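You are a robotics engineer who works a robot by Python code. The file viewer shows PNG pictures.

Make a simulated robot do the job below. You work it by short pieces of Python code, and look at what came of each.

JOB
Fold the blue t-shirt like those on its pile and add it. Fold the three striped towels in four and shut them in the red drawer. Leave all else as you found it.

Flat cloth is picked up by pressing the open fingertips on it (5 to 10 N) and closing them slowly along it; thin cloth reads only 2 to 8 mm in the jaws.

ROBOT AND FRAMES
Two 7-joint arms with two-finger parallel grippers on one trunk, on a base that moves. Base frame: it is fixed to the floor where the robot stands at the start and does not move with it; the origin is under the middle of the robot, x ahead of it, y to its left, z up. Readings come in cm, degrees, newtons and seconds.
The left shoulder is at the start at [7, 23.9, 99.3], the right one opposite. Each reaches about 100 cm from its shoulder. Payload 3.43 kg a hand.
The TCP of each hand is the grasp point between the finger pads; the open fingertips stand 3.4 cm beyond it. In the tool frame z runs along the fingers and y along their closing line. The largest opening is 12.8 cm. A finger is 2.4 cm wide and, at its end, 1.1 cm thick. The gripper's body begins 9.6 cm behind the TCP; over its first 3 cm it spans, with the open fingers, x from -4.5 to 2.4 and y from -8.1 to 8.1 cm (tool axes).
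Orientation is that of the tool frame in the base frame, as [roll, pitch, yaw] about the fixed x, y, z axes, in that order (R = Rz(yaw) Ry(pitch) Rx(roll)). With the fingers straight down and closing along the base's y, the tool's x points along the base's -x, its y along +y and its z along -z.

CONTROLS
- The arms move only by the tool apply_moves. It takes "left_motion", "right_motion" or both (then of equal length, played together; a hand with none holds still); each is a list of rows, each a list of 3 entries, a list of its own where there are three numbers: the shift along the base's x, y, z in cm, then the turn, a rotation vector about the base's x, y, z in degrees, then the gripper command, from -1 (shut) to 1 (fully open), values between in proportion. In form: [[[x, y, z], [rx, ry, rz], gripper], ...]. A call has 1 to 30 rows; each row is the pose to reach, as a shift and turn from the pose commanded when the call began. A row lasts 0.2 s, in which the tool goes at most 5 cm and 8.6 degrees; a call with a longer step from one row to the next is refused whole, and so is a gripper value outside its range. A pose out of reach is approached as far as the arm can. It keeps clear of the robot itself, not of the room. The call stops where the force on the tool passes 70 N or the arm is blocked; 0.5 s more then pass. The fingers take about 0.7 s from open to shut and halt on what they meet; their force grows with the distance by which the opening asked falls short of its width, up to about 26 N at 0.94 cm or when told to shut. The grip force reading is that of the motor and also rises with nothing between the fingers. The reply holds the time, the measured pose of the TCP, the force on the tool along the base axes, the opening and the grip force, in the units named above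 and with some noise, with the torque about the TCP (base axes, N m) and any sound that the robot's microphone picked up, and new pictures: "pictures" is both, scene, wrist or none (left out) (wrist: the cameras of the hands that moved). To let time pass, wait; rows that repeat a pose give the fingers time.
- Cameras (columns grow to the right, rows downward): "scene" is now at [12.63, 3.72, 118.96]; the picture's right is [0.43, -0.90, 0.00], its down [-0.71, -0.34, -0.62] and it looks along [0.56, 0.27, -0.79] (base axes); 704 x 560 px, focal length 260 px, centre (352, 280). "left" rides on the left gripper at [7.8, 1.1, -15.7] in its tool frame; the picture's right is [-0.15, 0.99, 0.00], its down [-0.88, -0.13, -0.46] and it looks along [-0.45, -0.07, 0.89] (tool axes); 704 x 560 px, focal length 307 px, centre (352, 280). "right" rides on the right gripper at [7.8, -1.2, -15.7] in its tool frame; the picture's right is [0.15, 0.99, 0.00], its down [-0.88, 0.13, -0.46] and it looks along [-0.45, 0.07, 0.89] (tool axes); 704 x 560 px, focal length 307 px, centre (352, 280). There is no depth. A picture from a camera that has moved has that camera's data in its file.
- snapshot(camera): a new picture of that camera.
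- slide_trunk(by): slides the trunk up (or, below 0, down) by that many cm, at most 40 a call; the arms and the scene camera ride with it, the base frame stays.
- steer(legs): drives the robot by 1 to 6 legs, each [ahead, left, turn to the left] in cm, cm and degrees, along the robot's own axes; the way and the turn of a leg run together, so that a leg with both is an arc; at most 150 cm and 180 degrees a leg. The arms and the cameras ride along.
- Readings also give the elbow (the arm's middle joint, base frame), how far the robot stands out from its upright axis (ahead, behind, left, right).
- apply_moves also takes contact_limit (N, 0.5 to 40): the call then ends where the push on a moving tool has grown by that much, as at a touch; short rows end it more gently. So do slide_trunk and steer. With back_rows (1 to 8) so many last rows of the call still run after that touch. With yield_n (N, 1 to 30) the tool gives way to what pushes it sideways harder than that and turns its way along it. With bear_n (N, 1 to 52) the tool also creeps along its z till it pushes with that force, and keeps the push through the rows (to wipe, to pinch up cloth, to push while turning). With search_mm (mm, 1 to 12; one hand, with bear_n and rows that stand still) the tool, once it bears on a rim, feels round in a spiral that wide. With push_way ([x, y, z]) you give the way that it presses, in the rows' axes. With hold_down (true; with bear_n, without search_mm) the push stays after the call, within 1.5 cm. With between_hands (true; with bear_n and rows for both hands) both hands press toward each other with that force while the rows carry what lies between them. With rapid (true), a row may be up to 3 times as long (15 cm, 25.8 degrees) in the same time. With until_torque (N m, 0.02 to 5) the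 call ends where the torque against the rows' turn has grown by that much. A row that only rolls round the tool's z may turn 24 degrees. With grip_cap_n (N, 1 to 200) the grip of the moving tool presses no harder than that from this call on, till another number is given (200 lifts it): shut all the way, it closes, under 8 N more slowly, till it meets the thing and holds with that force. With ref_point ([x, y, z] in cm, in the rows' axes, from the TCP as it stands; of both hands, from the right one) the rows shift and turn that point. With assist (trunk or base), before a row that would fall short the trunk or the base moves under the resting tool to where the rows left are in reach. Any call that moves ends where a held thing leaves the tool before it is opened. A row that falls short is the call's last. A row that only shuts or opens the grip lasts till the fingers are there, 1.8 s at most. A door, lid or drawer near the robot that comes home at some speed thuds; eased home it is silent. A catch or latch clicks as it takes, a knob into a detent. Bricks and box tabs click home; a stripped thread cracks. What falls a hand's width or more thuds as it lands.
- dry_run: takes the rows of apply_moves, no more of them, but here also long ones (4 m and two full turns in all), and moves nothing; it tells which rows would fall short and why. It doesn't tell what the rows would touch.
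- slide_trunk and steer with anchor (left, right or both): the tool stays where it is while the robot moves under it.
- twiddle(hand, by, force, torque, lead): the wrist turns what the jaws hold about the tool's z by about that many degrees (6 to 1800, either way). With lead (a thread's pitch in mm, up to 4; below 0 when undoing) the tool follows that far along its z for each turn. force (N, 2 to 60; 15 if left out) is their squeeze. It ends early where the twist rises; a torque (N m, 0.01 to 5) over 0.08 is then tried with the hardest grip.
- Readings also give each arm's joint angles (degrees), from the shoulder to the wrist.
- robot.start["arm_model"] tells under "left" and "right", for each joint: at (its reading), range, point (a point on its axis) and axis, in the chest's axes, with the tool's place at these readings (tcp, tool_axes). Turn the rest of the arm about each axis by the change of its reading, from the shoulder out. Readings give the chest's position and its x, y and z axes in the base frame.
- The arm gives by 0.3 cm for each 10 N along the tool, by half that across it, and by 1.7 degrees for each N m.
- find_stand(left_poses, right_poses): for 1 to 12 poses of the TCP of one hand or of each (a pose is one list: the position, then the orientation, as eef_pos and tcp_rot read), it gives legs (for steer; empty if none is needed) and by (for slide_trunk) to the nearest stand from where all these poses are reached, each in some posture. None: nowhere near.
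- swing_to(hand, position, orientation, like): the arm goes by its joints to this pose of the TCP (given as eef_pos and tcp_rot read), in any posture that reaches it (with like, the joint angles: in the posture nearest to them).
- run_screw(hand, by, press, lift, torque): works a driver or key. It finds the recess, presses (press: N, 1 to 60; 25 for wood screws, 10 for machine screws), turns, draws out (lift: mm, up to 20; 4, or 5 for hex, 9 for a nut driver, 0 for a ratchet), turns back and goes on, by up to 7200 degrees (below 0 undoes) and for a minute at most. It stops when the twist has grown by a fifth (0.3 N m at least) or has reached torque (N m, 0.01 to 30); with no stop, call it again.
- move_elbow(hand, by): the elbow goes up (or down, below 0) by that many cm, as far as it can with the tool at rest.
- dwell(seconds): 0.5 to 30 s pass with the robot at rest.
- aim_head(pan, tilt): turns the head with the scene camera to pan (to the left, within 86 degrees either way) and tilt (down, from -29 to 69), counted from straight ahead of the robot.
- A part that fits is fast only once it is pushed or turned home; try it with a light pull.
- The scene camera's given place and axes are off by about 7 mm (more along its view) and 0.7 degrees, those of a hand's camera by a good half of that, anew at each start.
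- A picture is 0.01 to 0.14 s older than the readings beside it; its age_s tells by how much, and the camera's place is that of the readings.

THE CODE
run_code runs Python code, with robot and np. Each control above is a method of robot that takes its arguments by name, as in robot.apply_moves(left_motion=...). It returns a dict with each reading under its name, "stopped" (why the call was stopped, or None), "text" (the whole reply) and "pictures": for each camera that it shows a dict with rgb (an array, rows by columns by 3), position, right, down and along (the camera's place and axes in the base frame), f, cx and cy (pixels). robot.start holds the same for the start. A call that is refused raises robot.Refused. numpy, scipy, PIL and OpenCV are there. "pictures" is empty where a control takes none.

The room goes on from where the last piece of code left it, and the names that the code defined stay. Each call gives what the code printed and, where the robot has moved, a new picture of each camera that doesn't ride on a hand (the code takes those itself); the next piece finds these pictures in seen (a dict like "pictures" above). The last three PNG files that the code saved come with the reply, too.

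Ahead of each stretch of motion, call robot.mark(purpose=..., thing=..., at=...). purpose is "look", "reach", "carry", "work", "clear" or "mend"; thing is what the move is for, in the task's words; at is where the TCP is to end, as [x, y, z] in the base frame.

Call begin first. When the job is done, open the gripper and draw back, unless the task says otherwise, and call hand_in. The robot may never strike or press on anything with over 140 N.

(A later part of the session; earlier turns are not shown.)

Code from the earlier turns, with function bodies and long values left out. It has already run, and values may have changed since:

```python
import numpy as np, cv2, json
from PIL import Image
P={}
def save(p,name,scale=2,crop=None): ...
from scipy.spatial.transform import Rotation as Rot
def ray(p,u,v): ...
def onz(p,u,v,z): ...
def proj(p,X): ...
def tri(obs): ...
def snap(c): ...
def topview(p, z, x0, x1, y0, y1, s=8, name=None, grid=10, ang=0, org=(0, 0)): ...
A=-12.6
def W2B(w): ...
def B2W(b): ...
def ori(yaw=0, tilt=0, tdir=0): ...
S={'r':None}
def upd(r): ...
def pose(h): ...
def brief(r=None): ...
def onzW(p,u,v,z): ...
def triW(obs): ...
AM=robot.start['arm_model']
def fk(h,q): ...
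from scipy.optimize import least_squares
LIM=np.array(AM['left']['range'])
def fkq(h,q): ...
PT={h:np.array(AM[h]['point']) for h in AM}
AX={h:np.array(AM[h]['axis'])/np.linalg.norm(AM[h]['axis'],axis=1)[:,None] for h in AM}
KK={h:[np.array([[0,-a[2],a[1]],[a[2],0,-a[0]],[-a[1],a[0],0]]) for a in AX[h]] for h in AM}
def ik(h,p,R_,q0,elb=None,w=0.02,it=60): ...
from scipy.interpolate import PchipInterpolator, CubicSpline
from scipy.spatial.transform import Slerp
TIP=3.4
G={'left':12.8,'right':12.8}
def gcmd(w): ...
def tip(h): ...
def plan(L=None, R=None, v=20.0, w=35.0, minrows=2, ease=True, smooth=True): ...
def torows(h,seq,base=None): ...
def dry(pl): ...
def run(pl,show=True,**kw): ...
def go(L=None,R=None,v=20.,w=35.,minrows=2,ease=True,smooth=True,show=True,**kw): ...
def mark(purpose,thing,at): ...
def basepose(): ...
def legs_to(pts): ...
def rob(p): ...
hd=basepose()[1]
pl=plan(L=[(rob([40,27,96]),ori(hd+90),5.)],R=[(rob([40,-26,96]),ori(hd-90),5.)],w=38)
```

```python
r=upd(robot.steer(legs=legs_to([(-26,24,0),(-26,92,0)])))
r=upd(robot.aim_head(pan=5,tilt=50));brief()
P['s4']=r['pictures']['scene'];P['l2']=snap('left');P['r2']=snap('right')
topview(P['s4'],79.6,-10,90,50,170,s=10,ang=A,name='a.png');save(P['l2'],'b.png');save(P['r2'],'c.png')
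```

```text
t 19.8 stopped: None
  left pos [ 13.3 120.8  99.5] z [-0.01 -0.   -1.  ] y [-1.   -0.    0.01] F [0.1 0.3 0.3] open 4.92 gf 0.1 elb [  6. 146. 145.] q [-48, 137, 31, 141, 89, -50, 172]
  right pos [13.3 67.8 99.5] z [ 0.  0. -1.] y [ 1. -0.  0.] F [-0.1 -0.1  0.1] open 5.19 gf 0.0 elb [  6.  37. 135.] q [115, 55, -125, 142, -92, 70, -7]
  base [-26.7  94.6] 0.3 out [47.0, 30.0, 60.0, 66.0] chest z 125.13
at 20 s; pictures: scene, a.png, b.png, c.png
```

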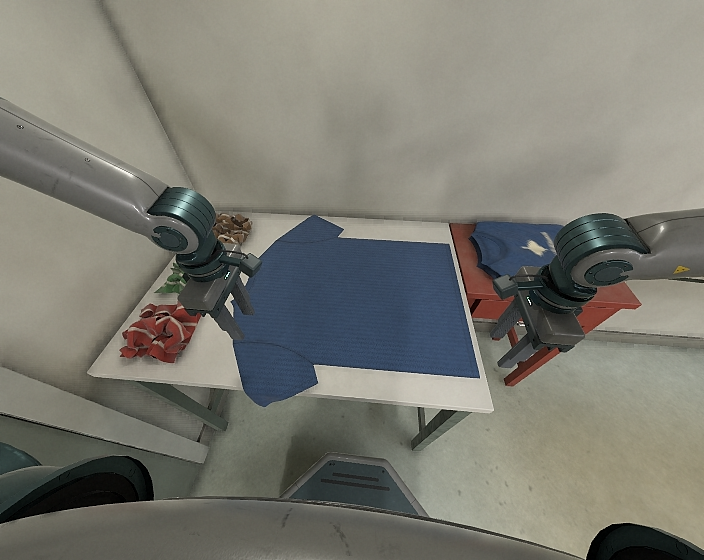

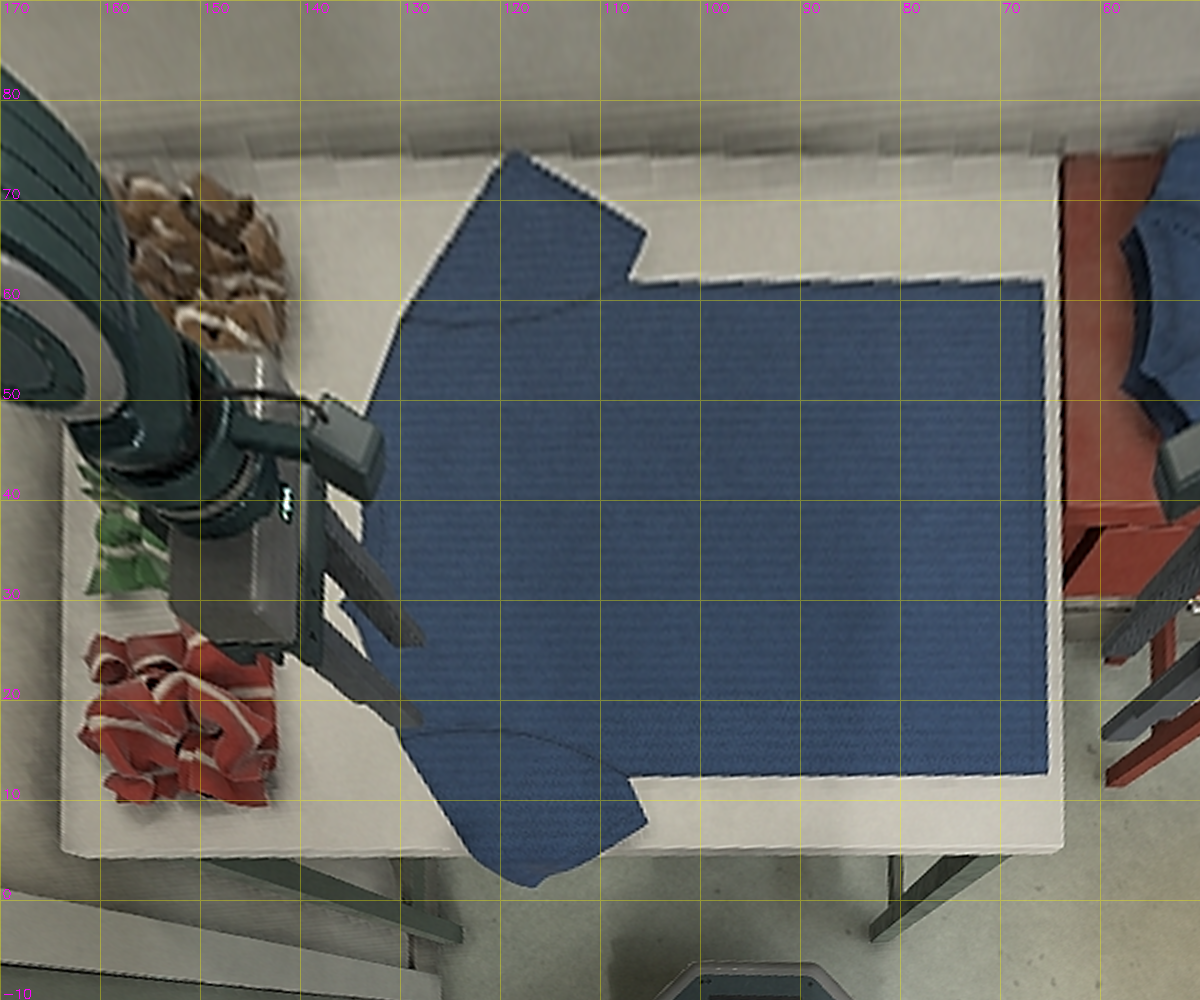

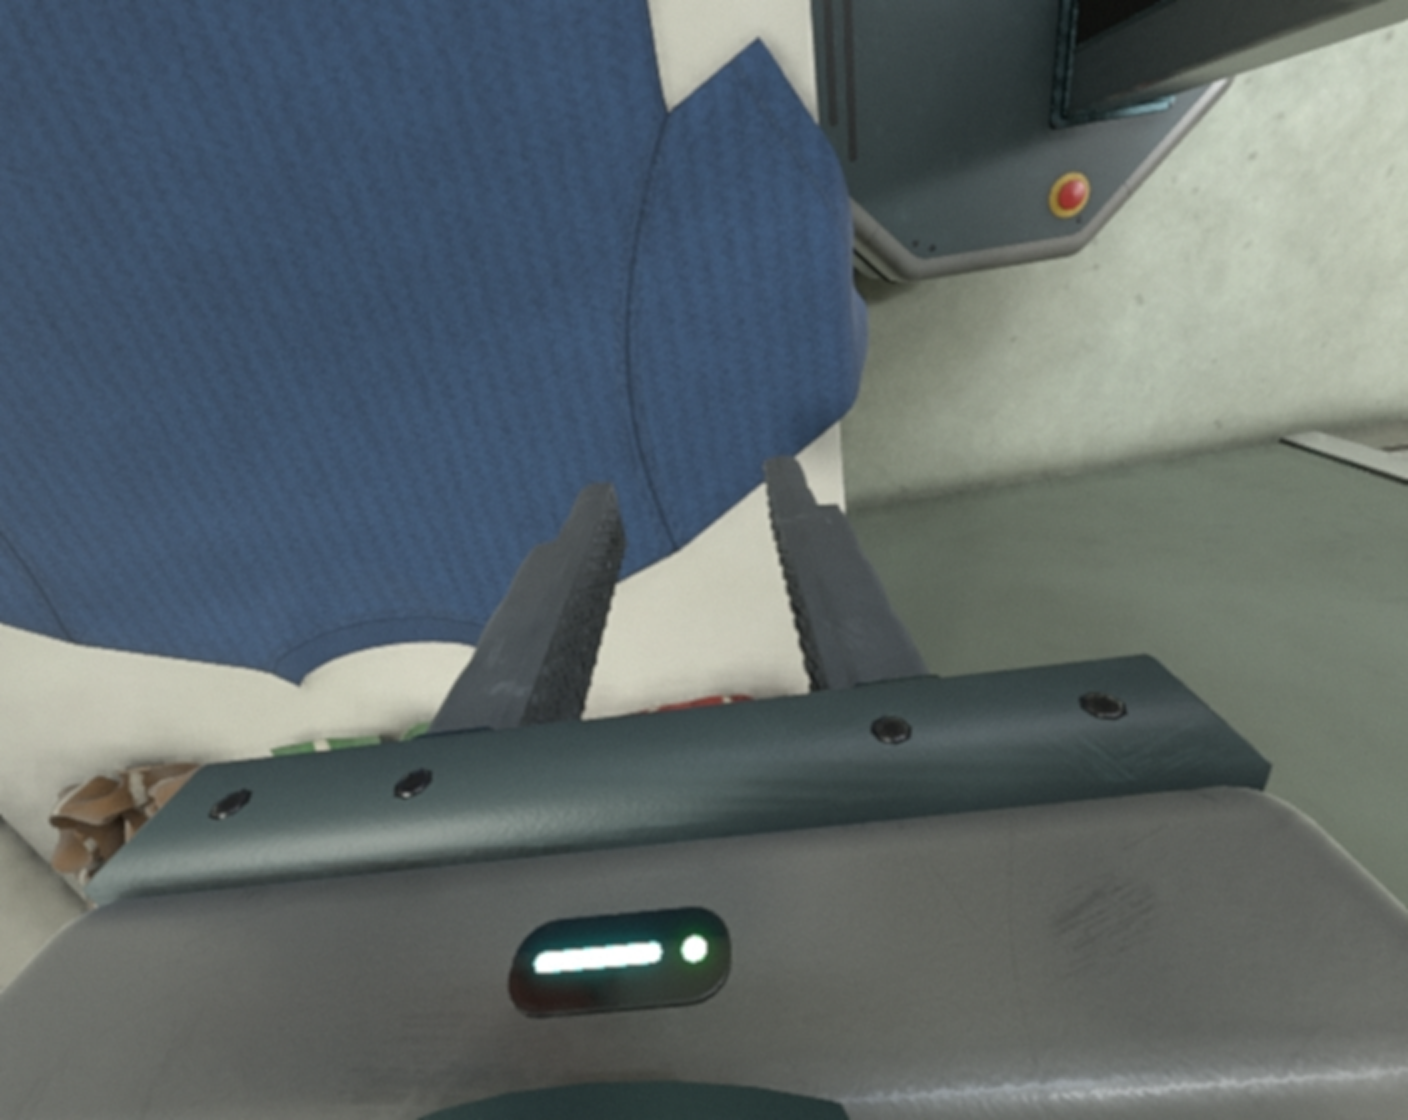

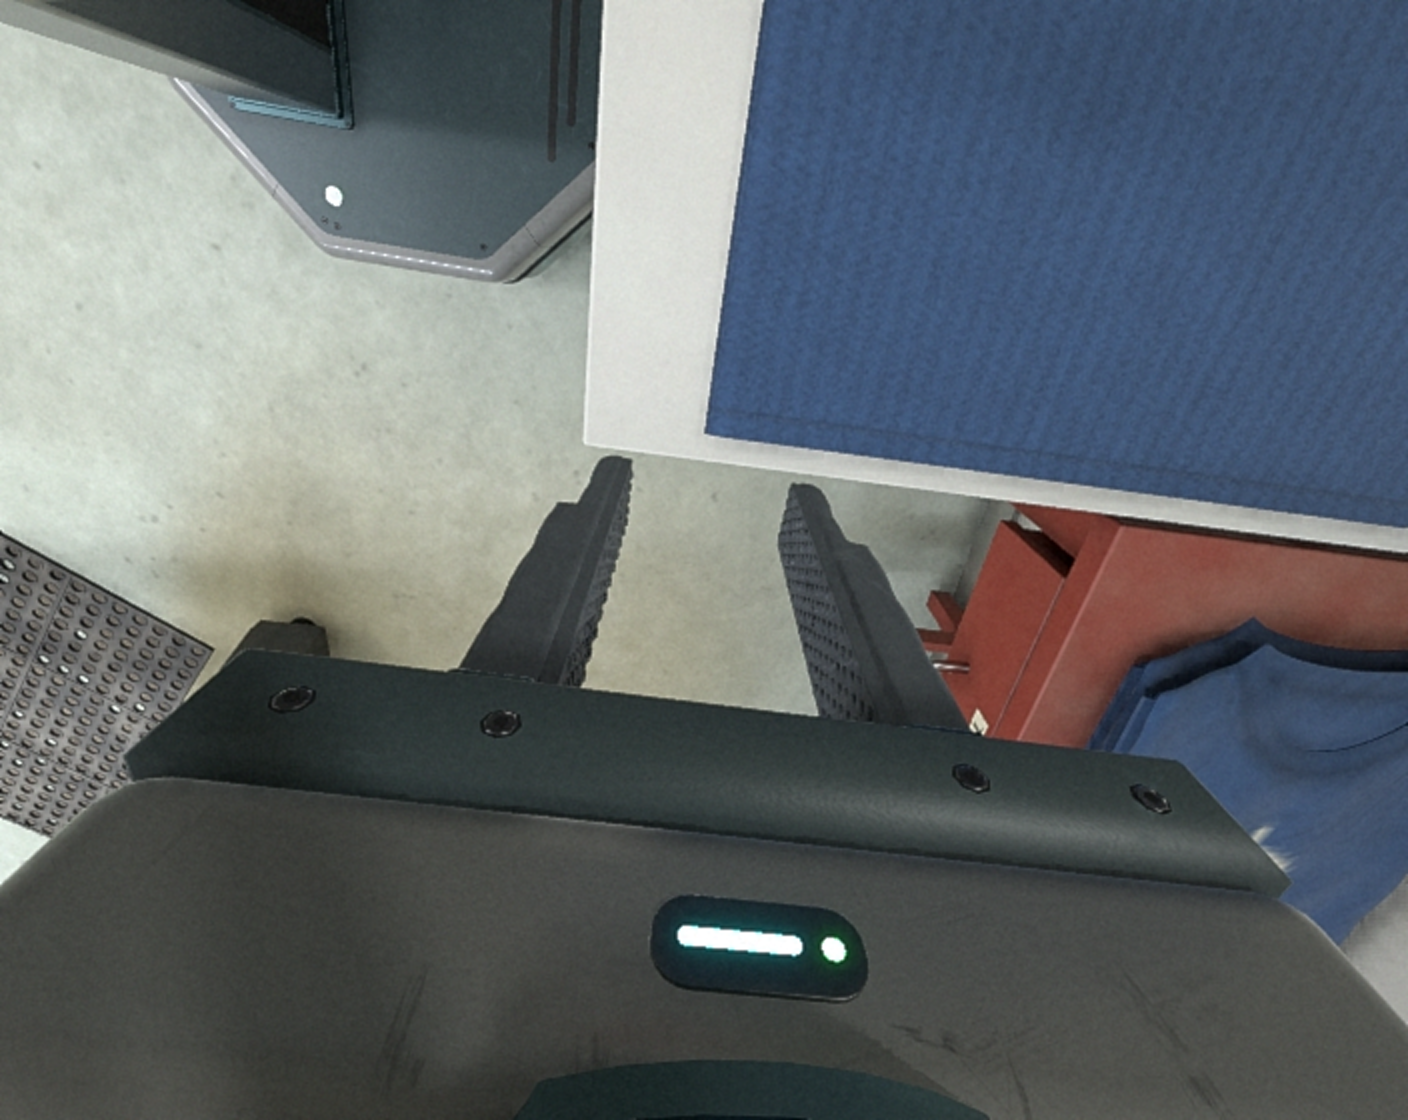

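```python
def camof(k): return {'s':'scene','l':'left','r':'right'}[k[0]]
OBS={
'hemN':[('s3',191,334),('s0',137.5,248),('l1',457.5,45.5),('s1',310,264),('s4',479,378),('r2',352.5,216.5),('s2',424,296)],
'hemF':[('s3',311.5,244.5),('s0',305,158),('l1',408.5,339),('r1',543,322),('r0',643,426),('s4',449.5,243.5),('s1',471,235),('s2',640,315)],
'redNR':[('s3',406,375),('s0',431,298),('r0',338,109),('r1',343.5,116),('l1',113.5,221),('s1',586,459)],
'redNL':[('s3',271,283),('r1',603,224),('l1',411,234.5),('l0',454,320),('r2',560,260)],
'redFR':[('s3',460,290),('r1',288,295)],
'pitN':[('s3',125.5,271.5),('s4',314,364.5),('l2',334,56),('s0',66,182),('s1',290.5,202)],
'slvN':[('s4',318.5,383.5),('l2',379.5,18.5)],
'pitF':[('r1',686,372),('s4',339,237)],
'slvF':[('r1',666,383),('s4',345,229)],
'tabNR':[('s4',493.5,411.5),('r2',292,222),('s3',170.5,357),('s0',108,275),('s1',285,274)],
}
def refine(k,u,v):
    g=cv2.cvtColor(np.ascontiguousarray(P[k]['rgb']),cv2.COLOR_RGB2GRAY).astype(np.float32)
    c=np.array([[[u-.5,v-.5]]],np.float32)
    cv2.cornerSubPix(g,c,(3,3),(-1,-1),(3,30,.01));c=c[0,0]+.5
    return c if np.hypot(c[0]-u,c[1]-v)<1.5 else np.array([u,v])
def corr(p,c):
    M=np.stack([p['right'],p['down'],p['along']],1);U,_,V=np.linalg.svd(M);M=U@V
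    M2=M@Rot.from_rotvec(c[3:6],degrees=True).as_matrix()
    q=dict(p);q['position']=p['position']+M@c[:3];q['right'],q['down'],q['along']=M2.T;return q
O2={n:[(k,*refine(k,u,v)) for k,u,v in o] for n,o in OBS.items()}
EXTRA=[]  # (picture key,u,v,known base point)
def bundle():
    names=list(O2);X0=np.array([tri([(P[k],u,v) for k,u,v in O2[n]])[0] for n in names])
    def f(x):
        C={'scene':x[:6],'left':x[6:12],'right':x[12:18]};X=x[18:].reshape(-1,3);e=[]
        for n,Xn in zip(names,X):
            for k,u,v in O2[n]: e+=list((proj(corr(P[k],C[camof(k)]),Xn)-[u,v])/.7)
        for k,u,v,Xn in EXTRA: e+=list((proj(corr(P[k],C[camof(k)]),Xn)-[u,v])/1.)
        e+=list(x[:6]/[.4,.4,.6,.45,.45,.45])+list(x[6:18]/.27)
        zs=[X[names.index(n),2] for n in ('hemN','hemF','pitN','slvN','pitF','slvF')]
        e+=list((np.array(zs)-np.mean(zs))/.05)
        e+=[(X[names.index('redNR'),2]-X[names.index(n),2])/.05 for n in ('redNL','redFR')]
        return np.array(e)
    s=least_squares(f,np.r_[np.zeros(18),X0.ravel()],loss='soft_l1')
    print('rms',np.sqrt(np.mean(f(s.x)**2)).round(2),'cams',s.x[:18].reshape(3,6).round(2))
    for n,Xn in zip(names,s.x[18:].reshape(-1,3)): print(n,B2W(Xn).round(2))
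    return {'scene':s.x[:6],'left':s.x[6:12],'right':s.x[12:18]}
CAL=bundle()
print('cart',onzW(P['r2'],105,325,0),onzW(P['r2'],105,325,20),onzW(P['r2'],150,315,0))
```

```text
rms 0.59 cams [[ 0.19  0.32  0.23  0.6  -0.59 -0.72]
 [ 0.34 -0.02 -0.1  -0.18  0.07  0.15]
 [-0.23  0.2  -0.12  0.17  0.15 -0.45]]
hemN [13.45 65.87 80.05]
hemF [63.17 66.89 80.03]
redNR [41.75 12.21 79.3 ]
redNL [40.75 64.09 79.29]
redFR [77.55 12.84 79.3 ]
pitN [ 12.42 107.31  80.04]
slvN [  8.01 105.21  80.04]
pitF [ 62.54 108.25  80.04]
slvF [ 67.26 106.52  80.04]
tabNR [ 6.43 63.9  79.36]
cart [-86.7 -21.7   0. ] [-69.5  -4.8  20. ] [-65.7 -13.1   0. ]
at 20 s; pictures: none, as the robot has not moved
```

```python
A=-11.45;RA=Rot.from_euler('z',A,degrees=True)
def snapc(c): return corr(snap(c),CAL[c])
def C_(k): return corr(P[k],CAL[camof(k)])
def tv(p,z,x0,x1,y0,y1,s=10,name=None,grid=10): return topview(p,z,x0,x1,y0,y1,s=s,name=name,grid=grid,ang=A)
tv(C_('s4'),80,0,85,55,170,s=11,name='a.png',grid=5)
a=tv(C_('l2'),80,0,50,95,140,s=14,grid=5);b=tv(C_('r2'),80,0,50,55,100,s=14,grid=5)
Image.fromarray(np.hstack([a,b])).save('b.png')
a=tv(C_('s3'),82.7,35,85,5,70,s=12,grid=5);b=tv(C_('r1'),82.7,35,85,5,70,s=12,grid=5)
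Image.fromarray(np.hstack([a,b])).save('c.png')
brief()
print('pile top NR',triW([(C_(k),u,v) for k,u,v in [('s3',385,329),('s0',402,241),('r0',422,230),('l0',37,376),('r1',390,182),('l1',173,265)]]))
print('pile top FR',triW([(C_(k),u,v) for k,u,v in [('s3',428,273),('s0',456,181),('r1',340,308)]]))
print('leaf',triW([(C_(k),u,v) for k,u,v in [('s3',367,276),('s0',375.5,184.5),('s1',547,288),('l1',265,330),('s4',535,247)]]))
print('handle R',triW([(C_(k),u,v) for k,u,v in [('s0',339,289),('s1',457,378),('r0',503,142),('l0',170,235),('r1',445,135),('l1',240,193)]]))
print('handle L',triW([(C_(k),u,v) for k,u,v in [('s0',299,262),('s1',427,331),('r0',594,180),('l0',284,241),('r1',504,160),('l1',310,196)]]))
for n in O2: print(n,triW([(C_(k),u,v) for k,u,v in O2[n]]))
```

```text
t 19.8 stopped: None
  left pos [ 15.7 120.5  99.5] z [-0.01 -0.   -1.  ] y [-1.    0.02  0.01] F [0.1 0.3 0.3] open 4.92 gf 0.1 elb [  9. 146. 145.] q [-48, 137, 31, 141, 89, -50, 172]
  right pos [14.6 67.5 99.5] z [ 0.  0. -1.] y [ 1.   -0.02  0.  ] F [-0.1 -0.1  0.1] open 5.19 gf 0.0 elb [  6.  37. 135.] q [115, 55, -125, 142, -92, 70, -7]
  base [-24.8  95.1] -0.9 out [47.0, 30.0, 60.0, 66.0] chest z 125.13
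pile top NR (array([48.5, 22. , 82.6]), [0.25, 0.05, 0.07, 0.08, 0.17, 0.12])
pile top FR (array([74.4, 22.2, 83.5]), [0.04, 0.16, 0.16])
leaf (array([61.2, 37.4, 83.2]), [0.09, 0.1, 0.09, 0.35, 0.32])
handle R (array([38.1, 30.6, 69.8]), [0.2, 0.16, 0.13, 0.2, 0.08, 0.07])
handle L (array([38.2, 44. , 69.6]), [0.46, 0.42, 0.39, 0.25, 0.11, 0.27])
hemN (array([14.8, 65.6, 80.1]), [0.11, 0.08, 0.08, 0.04, 0.07, 0.05, 0.1])
hemF (array([64.4, 65.5, 80.1]), [0.06, 0.08, 0.17, 0.06, 0.15, 0.17, 0.06, 0.03])
redNR (array([42. , 11.3, 79.3]), [0.12, 0.03, 0.08, 0.2, 0.06, 0.04])
redNL (array([42. , 63.3, 79.3]), [0.07, 0.07, 0.18, 0.12, 0.06])
redFR (array([78.1, 11.3, 78.9]), [0.06, 0.06])
pitN (array([ 14.6, 107.1,  80. ]), [0.09, 0.1, 0.03, 0.04, 0.03])
slvN (array([ 10.1, 105. ,  80.2]), [0.03, 0.03])
pitF (array([ 64.7, 107. ,  80. ]), [0.02, 0.02])
slvF (array([ 69.4, 105.1,  80.1]), [0.03, 0.03])
tabNR (array([ 7.6, 63.8, 79.4]), [0.16, 0.12, 0.08, 0.19, 0.12])
at 20 s; pictures: a.png, b.png, c.png
```

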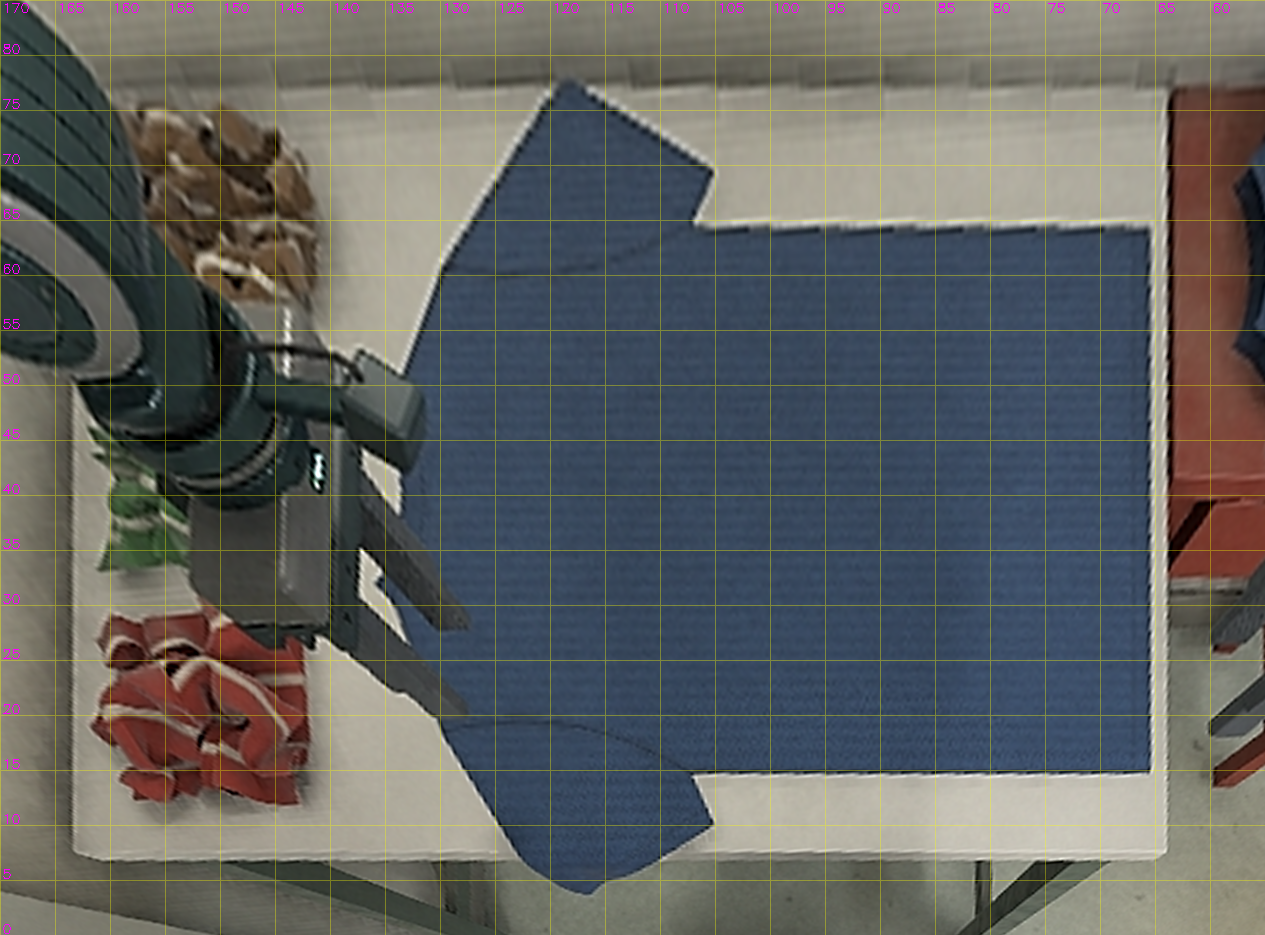

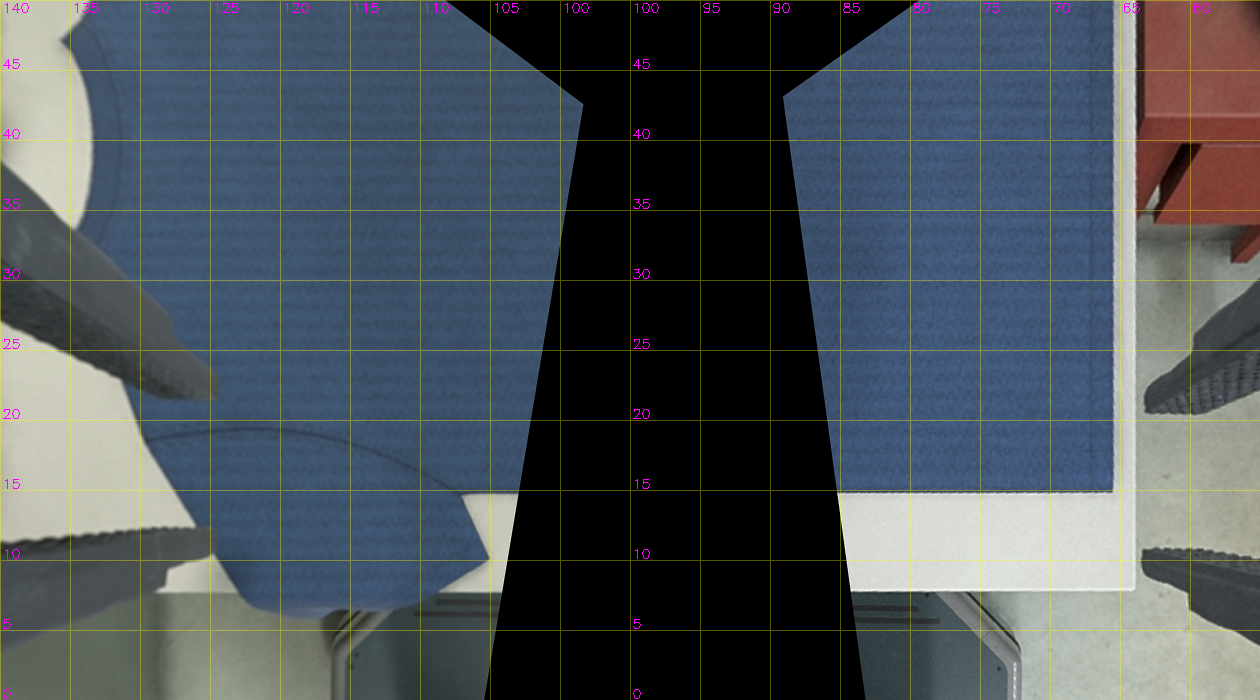

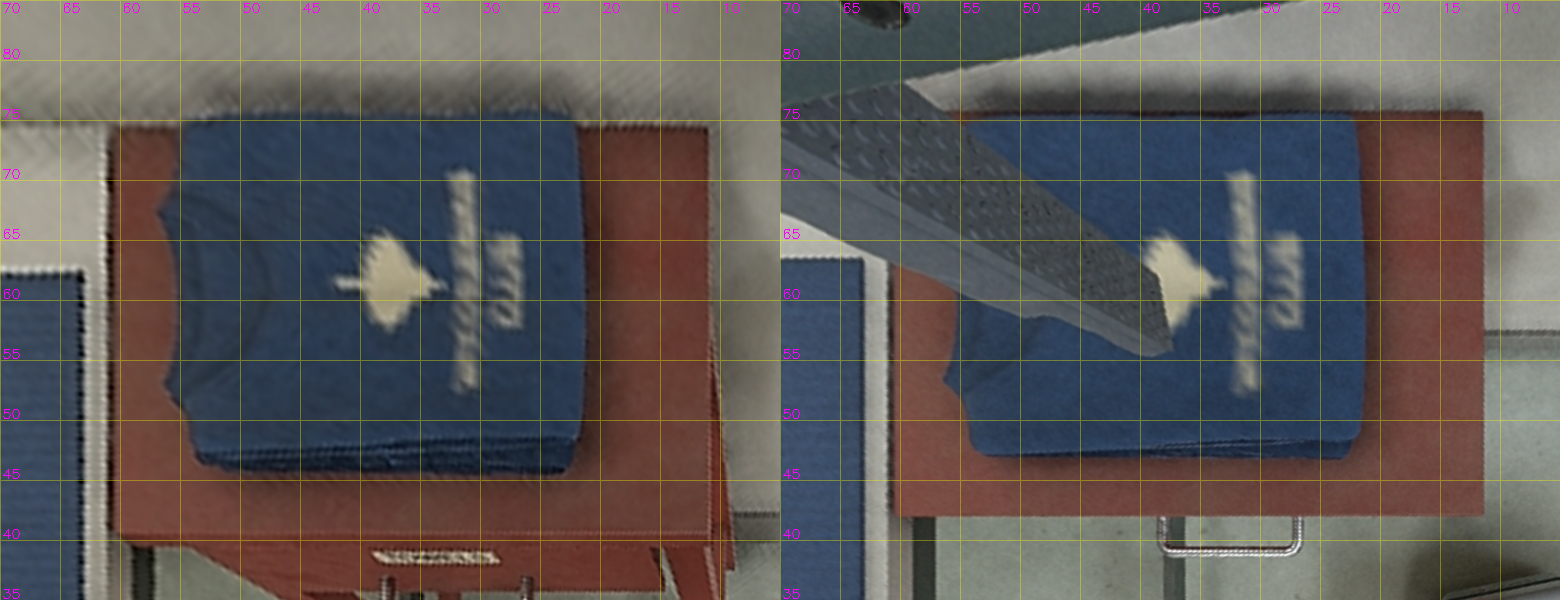

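```python
for yl in (90,75):
    pl=plan(L=[([11.8,120.5,81],ori(yl),5.),([16,120.5,88],None,5.),([26,120.5,91],None,5.),([38,120.5,82],None,5.)],R=[([18.1,67.4,81],ori(-90),5.),([21,67.4,84],None,5.),([26,67.4,86],None,5.),([32,67.4,82],None,5.)])
    dry(pl)
def chest():
    r=S['r'];return np.array(r['chest position']),np.array(r['chest axes']).T
def ikW(h,tp,R_,q0=None,elb=None,base=None,dz=0):
    c,M=chest()
    if base is not None:
        c=W2B([base[0],base[1],c[2]]);M=Rot.from_euler('z',base[2]+A,degrees=True).as_matrix()
    c=c+[0,0,dz]
    p=M.T@(W2B(np.array(tp,float)-R_.apply([0,0,TIP]))-c);Rm=M.T@(RA*R_).as_matrix()
    q,e,pts=ik(h,p,Rm,S['r'][h+'_joint angles'] if q0 is None else q0,elb=None if elb is None else M.T@(W2B(elb)-c))
    return q,e,B2W(pts@M.T+c)
for ez in (145,135,125,110,100):
    q,e,pts=ikW('left',[11.8,120.5,80],ori(90),elb=[0,150,ez]);print(q.round(0),round(e,2),pts[3].round(0))
```

```text
DRY 16 left hand would fall short: row 1, 2, 3, 4, 5, 6, 7, 8, 14, 15, 16 (row 1: joint 1, 7 at its end (1 is at the shoulder); short by 0.9 cm and 0.0 degrees; another posture of the arm reaches the last pose; with assist the robot looks for a place from which the rows are in reach)
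DRY 16 left hand would fall short: row 2, 3, 4, 5, 6, 14, 15, 16 (row 2: joint 1, 7 at its end (1 is at the shoulder); short by 3.6 cm and 2.0 degrees; another posture of the arm reaches the last pose; with assist the robot looks for a place from which the rows are in reach)
[-66. 133.  40. 142.  57. -62. 172.] 21.76 [ 13. 147. 136.]
[-66. 133.  40. 142.  57. -63. 172.] 21.81 [ 13. 147. 136.]
[-66. 133.  41. 142.  57. -63. 172.] 21.87 [ 13. 147. 136.]
[-66. 133.  41. 142.  57. -63. 172.] 21.95 [ 12. 147. 136.]
[-66. 133.  41. 142.  57. -63. 172.] 22.01 [ 12. 148. 136.]
at 20 s; pictures: scene
```

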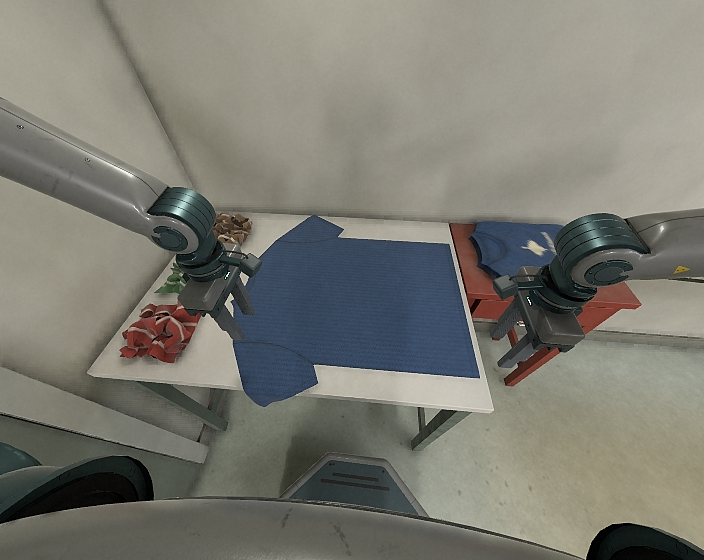

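```python
bs=(-25.5,84,0)
c,M=chest();cb=W2B([bs[0],bs[1],c[2]]);Mb=Rot.from_euler('z',bs[2]+A,degrees=True).as_matrix()
q0=np.array(S['r']['left_joint angles'])
for start in ([60,60,-80,135,60,-80,150],[60,60,-80,135,-120,80,-30]):
  for ez in (135,125,112):
    q,e,pts=ikW('left',[12,118,96],ori(90),q0=start,elb=[0,150,ez],base=bs);print(q.round(0),round(e,2),pts[3].round(0))
    for t in np.linspace(0,1,6):
        x,Rm,pp,_=fkq('left',q0+(q-q0)*t);print('      tcp',B2W(Mb@x+cb).round(0),'elb',B2W(Mb@pp[3]+cb).round(0),'wr',B2W(Mb@pp[5]+cb).round(0))
```

```text
[ 122.   69. -134.  142.   87.  -73.  159.] 0.0 [ -3. 147. 133.]
      tcp [ 14. 110. 100.] elb [  7. 136. 145.] wr [ 14. 110. 123.]
      tcp [ 12. 126. 105.] elb [-10. 144. 147.] wr [ 10. 124. 128.]
      tcp [  8. 129. 102.] elb [-21. 149. 138.] wr [  5. 130. 125.]
      tcp [  8. 123.  97.] elb [-19. 151. 127.] wr [  6. 129. 120.]
      tcp [ 10. 116.  97.] elb [-10. 150. 124.] wr [ 10. 123. 119.]
      tcp [ 12. 118.  99.] elb [ -3. 147. 133.] wr [ 12. 118. 123.]
[ 86.  74. -91. 142.  86. -88. 158.] 0.0 [ -4. 148. 124.]
      tcp [ 14. 110. 100.] elb [  7. 136. 145.] wr [ 14. 110. 123.]
      tcp [ 13. 124. 104.] elb [ -7. 143. 147.] wr [ 11. 121. 128.]
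      tcp [  9. 130. 104.] elb [-17. 148. 140.] wr [  7. 128. 127.]
      tcp [  8. 127. 100.] elb [-19. 150. 130.] wr [  6. 129. 123.]
      tcp [  9. 122.  98.] elb [-13. 150. 124.] wr [  9. 125. 121.]
      tcp [ 12. 118.  99.] elb [ -4. 148. 124.] wr [ 12. 118. 123.]
[  44.   67.  -39.  142.   85. -107.  156.] 0.0 [ -4. 146. 113.]
      tcp [ 14. 110. 100.] elb [  7. 136. 145.] wr [ 14. 110. 123.]
      tcp [ 14. 122. 104.] elb [ -4. 143. 145.] wr [ 12. 119. 127.]
      tcp [ 10. 128. 104.] elb [-13. 148. 138.] wr [  9. 125. 127.]
      tcp [  9. 128. 101.] elb [-16. 150. 129.] wr [  8. 127. 125.]
      tcp [  9. 124.  99.] elb [-13. 150. 119.] wr [  9. 124. 123.]
      tcp [ 12. 118.  99.] elb [ -4. 146. 113.] wr [ 12. 118. 123.]
[ 122.   69. -134.  142.  -93.   73.  -21.] 0.0 [ -3. 147. 133.]
      tcp [ 14. 110. 100.] elb [  7. 136. 145.] wr [ 14. 110. 123.]
      tcp [ 23. 118. 110.] elb [-10. 144. 147.] wr [ 10. 124. 128.]
      tcp [ 21. 116. 116.] elb [-21. 149. 138.] wr [  5. 130. 125.]
      tcp [ 13. 107. 114.] elb [-19. 151. 127.] wr [  6. 129. 120.]
      tcp [  6. 105. 105.] elb [-10. 150. 124.] wr [ 10. 123. 119.]
      tcp [ 12. 118.  99.] elb [ -3. 147. 133.] wr [ 12. 118. 123.]
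[ 86.  74. -91. 142. -94.  88. -22.] 0.0 [ -4. 148. 124.]
      tcp [ 14. 110. 100.] elb [  7. 136. 145.] wr [ 14. 110. 123.]
      tcp [ 24. 113. 110.] elb [ -7. 143. 147.] wr [ 11. 121. 128.]
      tcp [ 20. 111. 118.] elb [-17. 148. 140.] wr [  7. 128. 127.]
      tcp [ 10. 107. 116.] elb [-19. 150. 130.] wr [  6. 129. 123.]
      tcp [  4. 108. 105.] elb [-13. 150. 124.] wr [  9. 125. 121.]
      tcp [ 12. 118.  99.] elb [ -4. 148. 124.] wr [ 12. 118. 123.]
[ 44.  67. -39. 142. -95. 107. -24.] 0.0 [ -4. 146. 113.]
      tcp [ 14. 110. 100.] elb [  7. 136. 145.] wr [ 14. 110. 123.]
      tcp [ 24. 108. 110.] elb [ -4. 143. 145.] wr [ 12. 119. 127.]
      tcp [ 18. 104. 120.] elb [-13. 148. 138.] wr [  9. 125. 127.]
      tcp [  6. 104. 117.] elb [-16. 150. 129.] wr [  8. 127. 125.]
      tcp [  3. 110. 105.] elb [-13. 150. 119.] wr [  9. 124. 123.]
      tcp [ 12. 118.  99.] elb [ -4. 146. 113.] wr [ 12. 118. 123.]
at 20 s; pictures: none, as the robot has not moved
```

```python
def swing(h,tp,R_,like):
    r=upd(robot.swing_to(hand=h,position=W2B(np.array(tp,float)-R_.apply([0,0,TIP])).tolist(),orientation=(RA*R_).as_euler('xyz',degrees=True).tolist(),like=list(map(float,like))));return r
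mark('reach','blue t-shirt',[11.8,120.5,80])
r=upd(robot.steer(legs=legs_to([(-25.5,84,0)])));brief()
if not r['stopped'] and basepose()[0][1]<85.5:
    swing('left',[12,119,93],ori(90),[86,74,-91,142,86,-88,158]);brief()
    pl=plan(L=[([11.8,120.5,81],ori(90),5.),([16,120.5,88],None,5.),([26,120.5,91],None,5.),([38,120.5,82],None,5.)],R=[([18.1,67.4,81],ori(-90),5.),([21,67.4,84],None,5.),([26,67.4,86],None,5.),([32,67.4,82],None,5.)])
    dry(pl)
```

```text
t 21.8 stopped: None
  left pos [ 14.5 110.1  99.4] z [-0.01 -0.   -1.  ] y [-1.    0.    0.01] F [-0.4 -0.1 -0.4] open 4.92 gf 0.1 elb [  8. 135. 145.] q [-48, 137, 31, 141, 89, -50, 172]
  right pos [14.3 57.1 99.5] z [ 0.  0. -1.] y [ 1. -0.  0.] F [ 0.3 -0.   0.2] open 5.19 gf 0.0 elb [  7.  26. 135.] q [115, 55, -125, 142, -92, 70, -7]
  base [-25.2  83.6] -0.2 out [47.0, 30.0, 60.0, 66.0] chest z 125.13
t 28.9 stopped: None
  left pos [ 12.  119.   96.4] z [-0.01 -0.   -1.  ] y [-1.   -0.    0.01] F [-0.2 -0.   0.5] open 4.92 gf 0.0 elb [ -5. 148. 123.] q [79, 76, -88, 141, 82, -86, 156]
  right pos [14.3 57.1 99.5] z [ 0.  0. -1.] y [ 1. -0.  0.] F [ 0.2 -0.4  0. ] open 5.19 gf 0.0 elb [  7.  26. 135.] q [115, 55, -125, 142, -93, 70, -7]
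  base [-25.1  83.6] -0.2 out [46.0, 30.0, 72.0, 65.0] chest z 125.18
DRY 17 every row is in reach
at 29 s; pictures: scene
```

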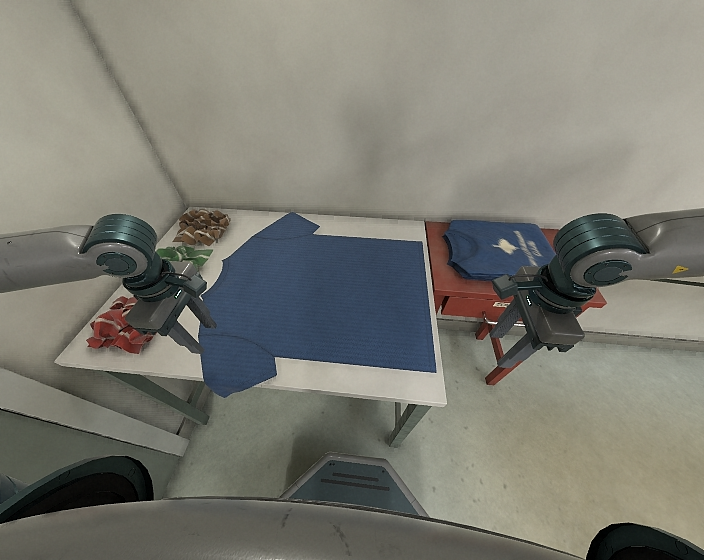

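```python
def hold(hs,n,g=None,sh=None,**kw):
    # n rows from the commanded pose; g: {hand:(from,to)} openings; sh: {hand: room shift}
    m={}
    for h in hs:
        g0,g1=(G[h],G[h]) if g is None or h not in g else g[h]
        d=np.zeros(3) if sh is None or h not in sh else W2B(sh[h])
        m[h+'_motion']=[[(d*(i+1)/n).round(3).tolist(),[0,0,0],gcmd(g0+(g1-g0)*(i+1)/n)] for i in range(n)]
        G[h]=g1
    return upd(robot.apply_moves(**m,**kw))
def two(name='w.png',crop=(120,100,600,420),scale=1.6):
    P['l']=snapc('left');P['r']=snapc('right')
    ims=[cv2.resize(np.ascontiguousarray(P[k]['rgb'][crop[1]:crop[3],crop[0]:crop[2]]),None,fx=scale,fy=scale,interpolation=cv2.INTER_CUBIC) for k in 'lr']
    Image.fromarray(np.hstack(ims)).save(name)
mark('reach','blue t-shirt',[11.8,120.5,80])
go(L=[([11.8,120.5,85],ori(90),5.),([11.8,120.5,80.8],None,5.)],R=[([18.1,67.4,85],ori(-90),5.),([18.1,67.4,80.8],None,5.)],v=15)
hold(['left','right'],4,bear_n=7);brief()
print(tip('left'),tip('right'))
two()
```

```text
t 31.9 stopped: None
  left pos [ 11.7 120.5  84.2] z [ 0.  0. -1.] y [-1.  0. -0.] F [0.7 0.2 0.2] open 4.92 gf 0.1 elb [ -5. 148. 119.] q [67, 74, -98, 134, 63, -74, 154]
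  right pos [18.1 67.4 84.2] z [ 0.  0. -1.] y [ 1. -0.  0.] F [ 0.  -0.1  0.2] open 5.19 gf 0.1 elb [ 19.  38. 125.] q [93, 33, -126, 127, -111, 61, 8]
  base [-25.1  83.6] -0.2 out [52.0, 30.0, 72.0, 54.0] chest z 125.11
  >> left joints allow a turn about the tool's z of: [330.0, -20.0]
  >> right joints allow a turn about the tool's z of: [170.0, -190.0]
t 33.1 stopped: None
  left pos [ 11.7 120.5  83.7] z [ 0.  0. -1.] y [-1.  0. -0.] F [1.2 1.  5.6] open 4.92 gf 0.1 elb [ -5. 148. 119.] q [66, 74, -98, 134, 62, -73, 154]
  right pos [18.1 67.3 83.7] z [ 0.01 -0.   -1.  ] y [1.   0.   0.01] F [-0.8 -0.7  8.5] open 4.89 gf 0.4 elb [ 19.  38. 125.] q [92, 33, -127, 126, -112, 61, 8]
  base [-25.1  83.6] -0.2 out [52.0, 30.0, 72.0, 53.0] chest z 125.14
  >> left joints allow a turn about the tool's z of: [330.0, -20.0]
  >> right joints allow a turn about the tool's z of: [180.0, -190.0]
[ 11.72356207 120.50903569  80.27002589] [18.15484587 67.31430014 80.28005178]
at 34 s; pictures: scene, w.png
```

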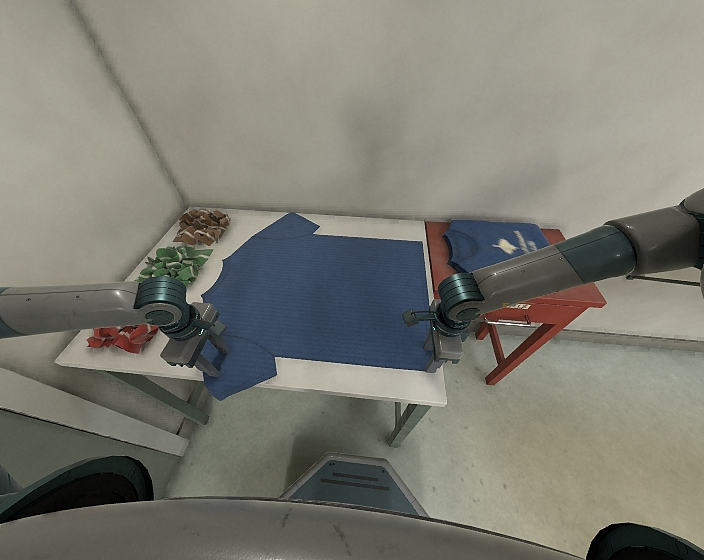

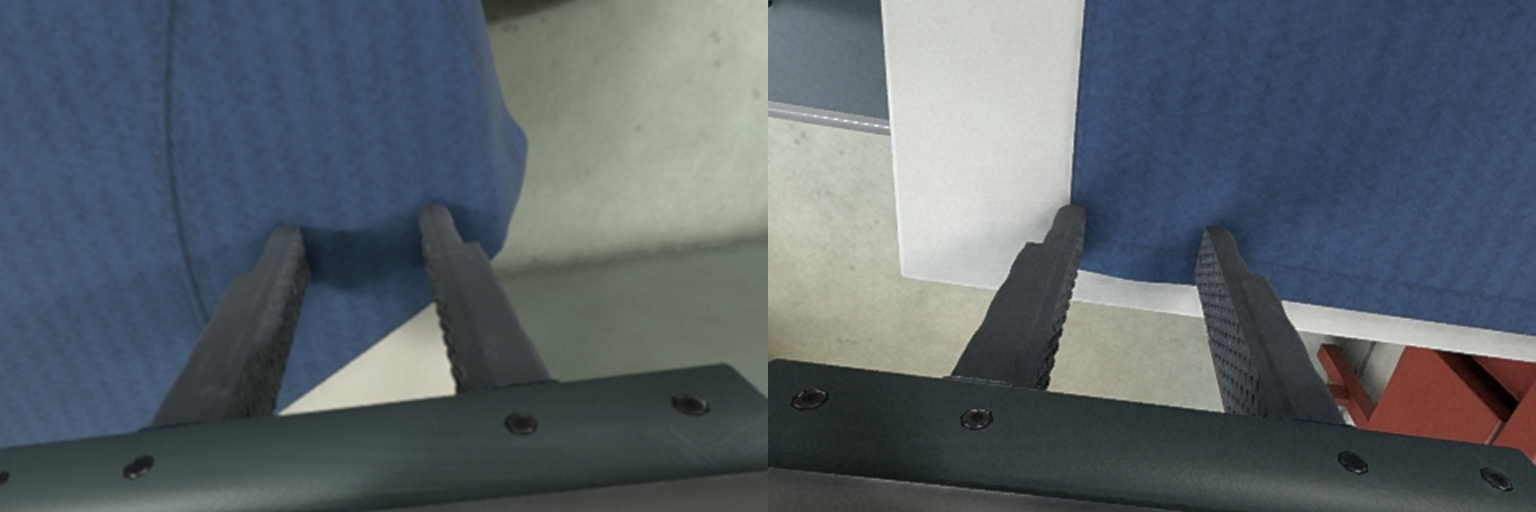

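```python
mark('work','blue t-shirt',[14,120.5,80.3])
hold(['left','right'],10,g={'left':(5,0),'right':(5,0)},sh={'left':[2,0,0],'right':[2,0,0]},bear_n=7);brief()
two()
```

```text
t 36.0 stopped: None
  left pos [ 13.6 120.5  83.6] z [ 0.    0.01 -1.  ] y [-1.  0. -0.] F [-2.5  0.2  7.2] open 0.36 gf 25.8 elb [ -4. 147. 118.] q [67, 72, -97, 131, 64, -73, 153]
  right pos [20.  67.4 83.7] z [-0. -0. -1.] y [ 1. -0. -0.] F [-2.1 -0.1  6.7] open 0.66 gf 3.6 elb [ 19.  38. 125.] q [93, 33, -126, 123, -109, 60, 4]
  base [-25.2  83.6] -0.2 out [53.0, 30.0, 71.0, 53.0] chest z 125.12
  >> left joints allow a turn about the tool's z of: [330.0, -20.0]
  >> right joints allow a turn about the tool's z of: [180.0, -180.0]
at 36 s; pictures: scene, w.png
```

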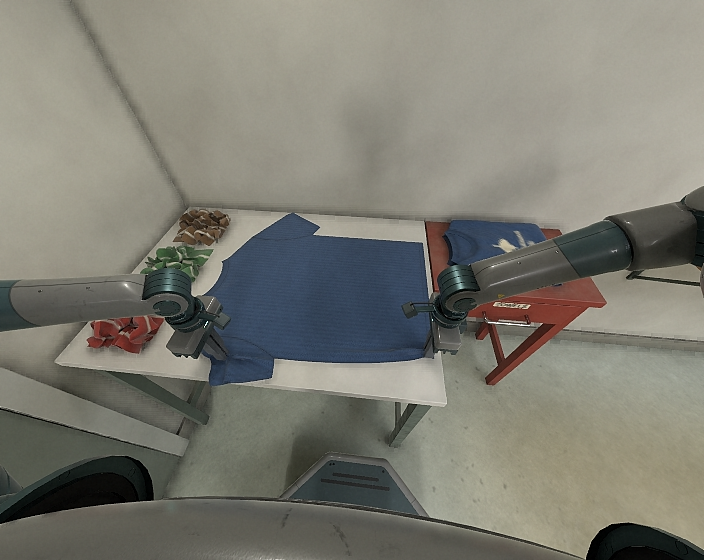

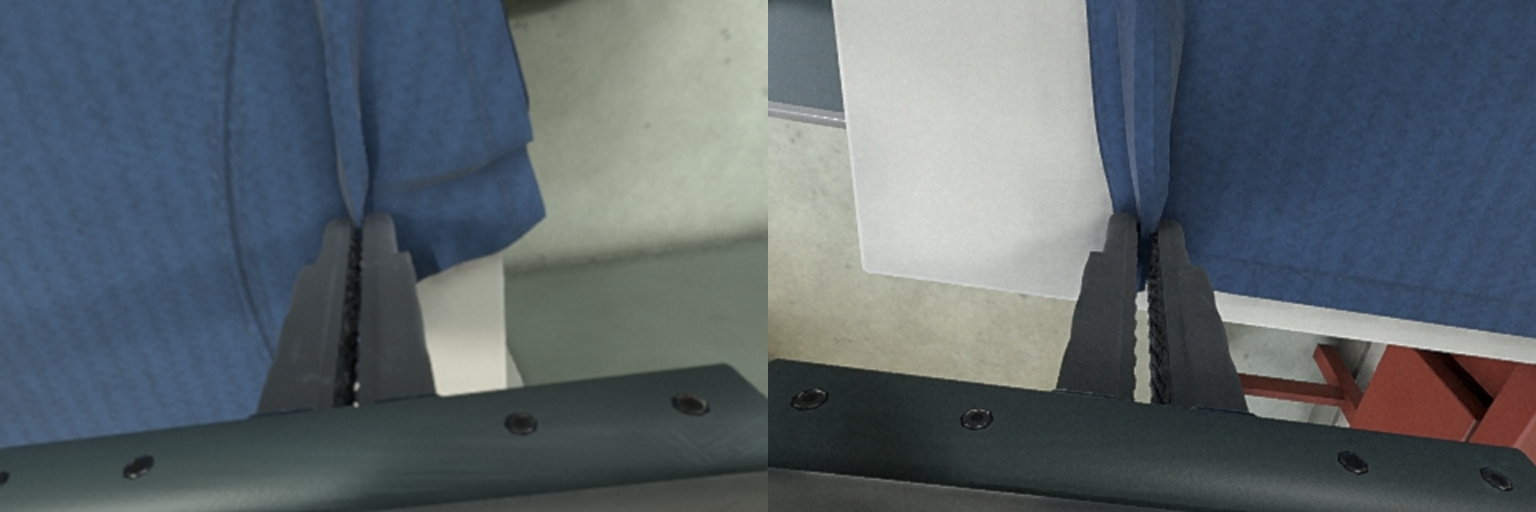

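```python
def look(z=80.3,box=(0,85,55,170),s=10,name='a.png',grid=5):
    P['s']=snapc('scene');tv(P['s'],z,*box,s=s,name=name,grid=grid)
mark('work','blue t-shirt',[37.7,120.5,81.6])
go(L=[([14.2,120.5,82.3],None,0),([18,120.5,87.3],None,0),([26,120.5,90.5],None,0),([34,120.5,87],None,0),([37.7,120.5,82.0],None,0)],
   R=[([20.3,67.4,81.6],None,0),([22.3,67.4,84],None,0),([26,67.4,85.3],None,0),([30,67.4,83.8],None,0),([31.4,67.4,81.8],None,0)],v=12)
two(crop=(0,0,704,420),scale=1.1);look()
```

```text
t 39.6 stopped: None
  left pos [ 37.8 120.5  85.2] z [ 0.  0. -1.] y [-1.  0. -0.] F [-0.5 -0.3  1. ] open 0.36 gf 26.1 elb [ 10. 139. 117.] q [74, 51, -91, 89, 80, -77, 130]
  right pos [31.5 67.3 85. ] z [ 0. -0. -1.] y [ 1. -0.  0.] F [-0.1 -0.   1. ] open 0.36 gf 26.2 elb [ 20.  40. 126.] q [94, 30, -122, 104, -95, 60, -16]
  base [-25.1  83.6] -0.2 out [70.0, 30.0, 63.0, 51.0] chest z 125.2
  >> left joints allow a turn about the tool's z of: [300.0, -40.0]
  >> right joints allow a turn about the tool's z of: [190.0, -150.0]
at 40 s; pictures: scene, w.png, a.png
```

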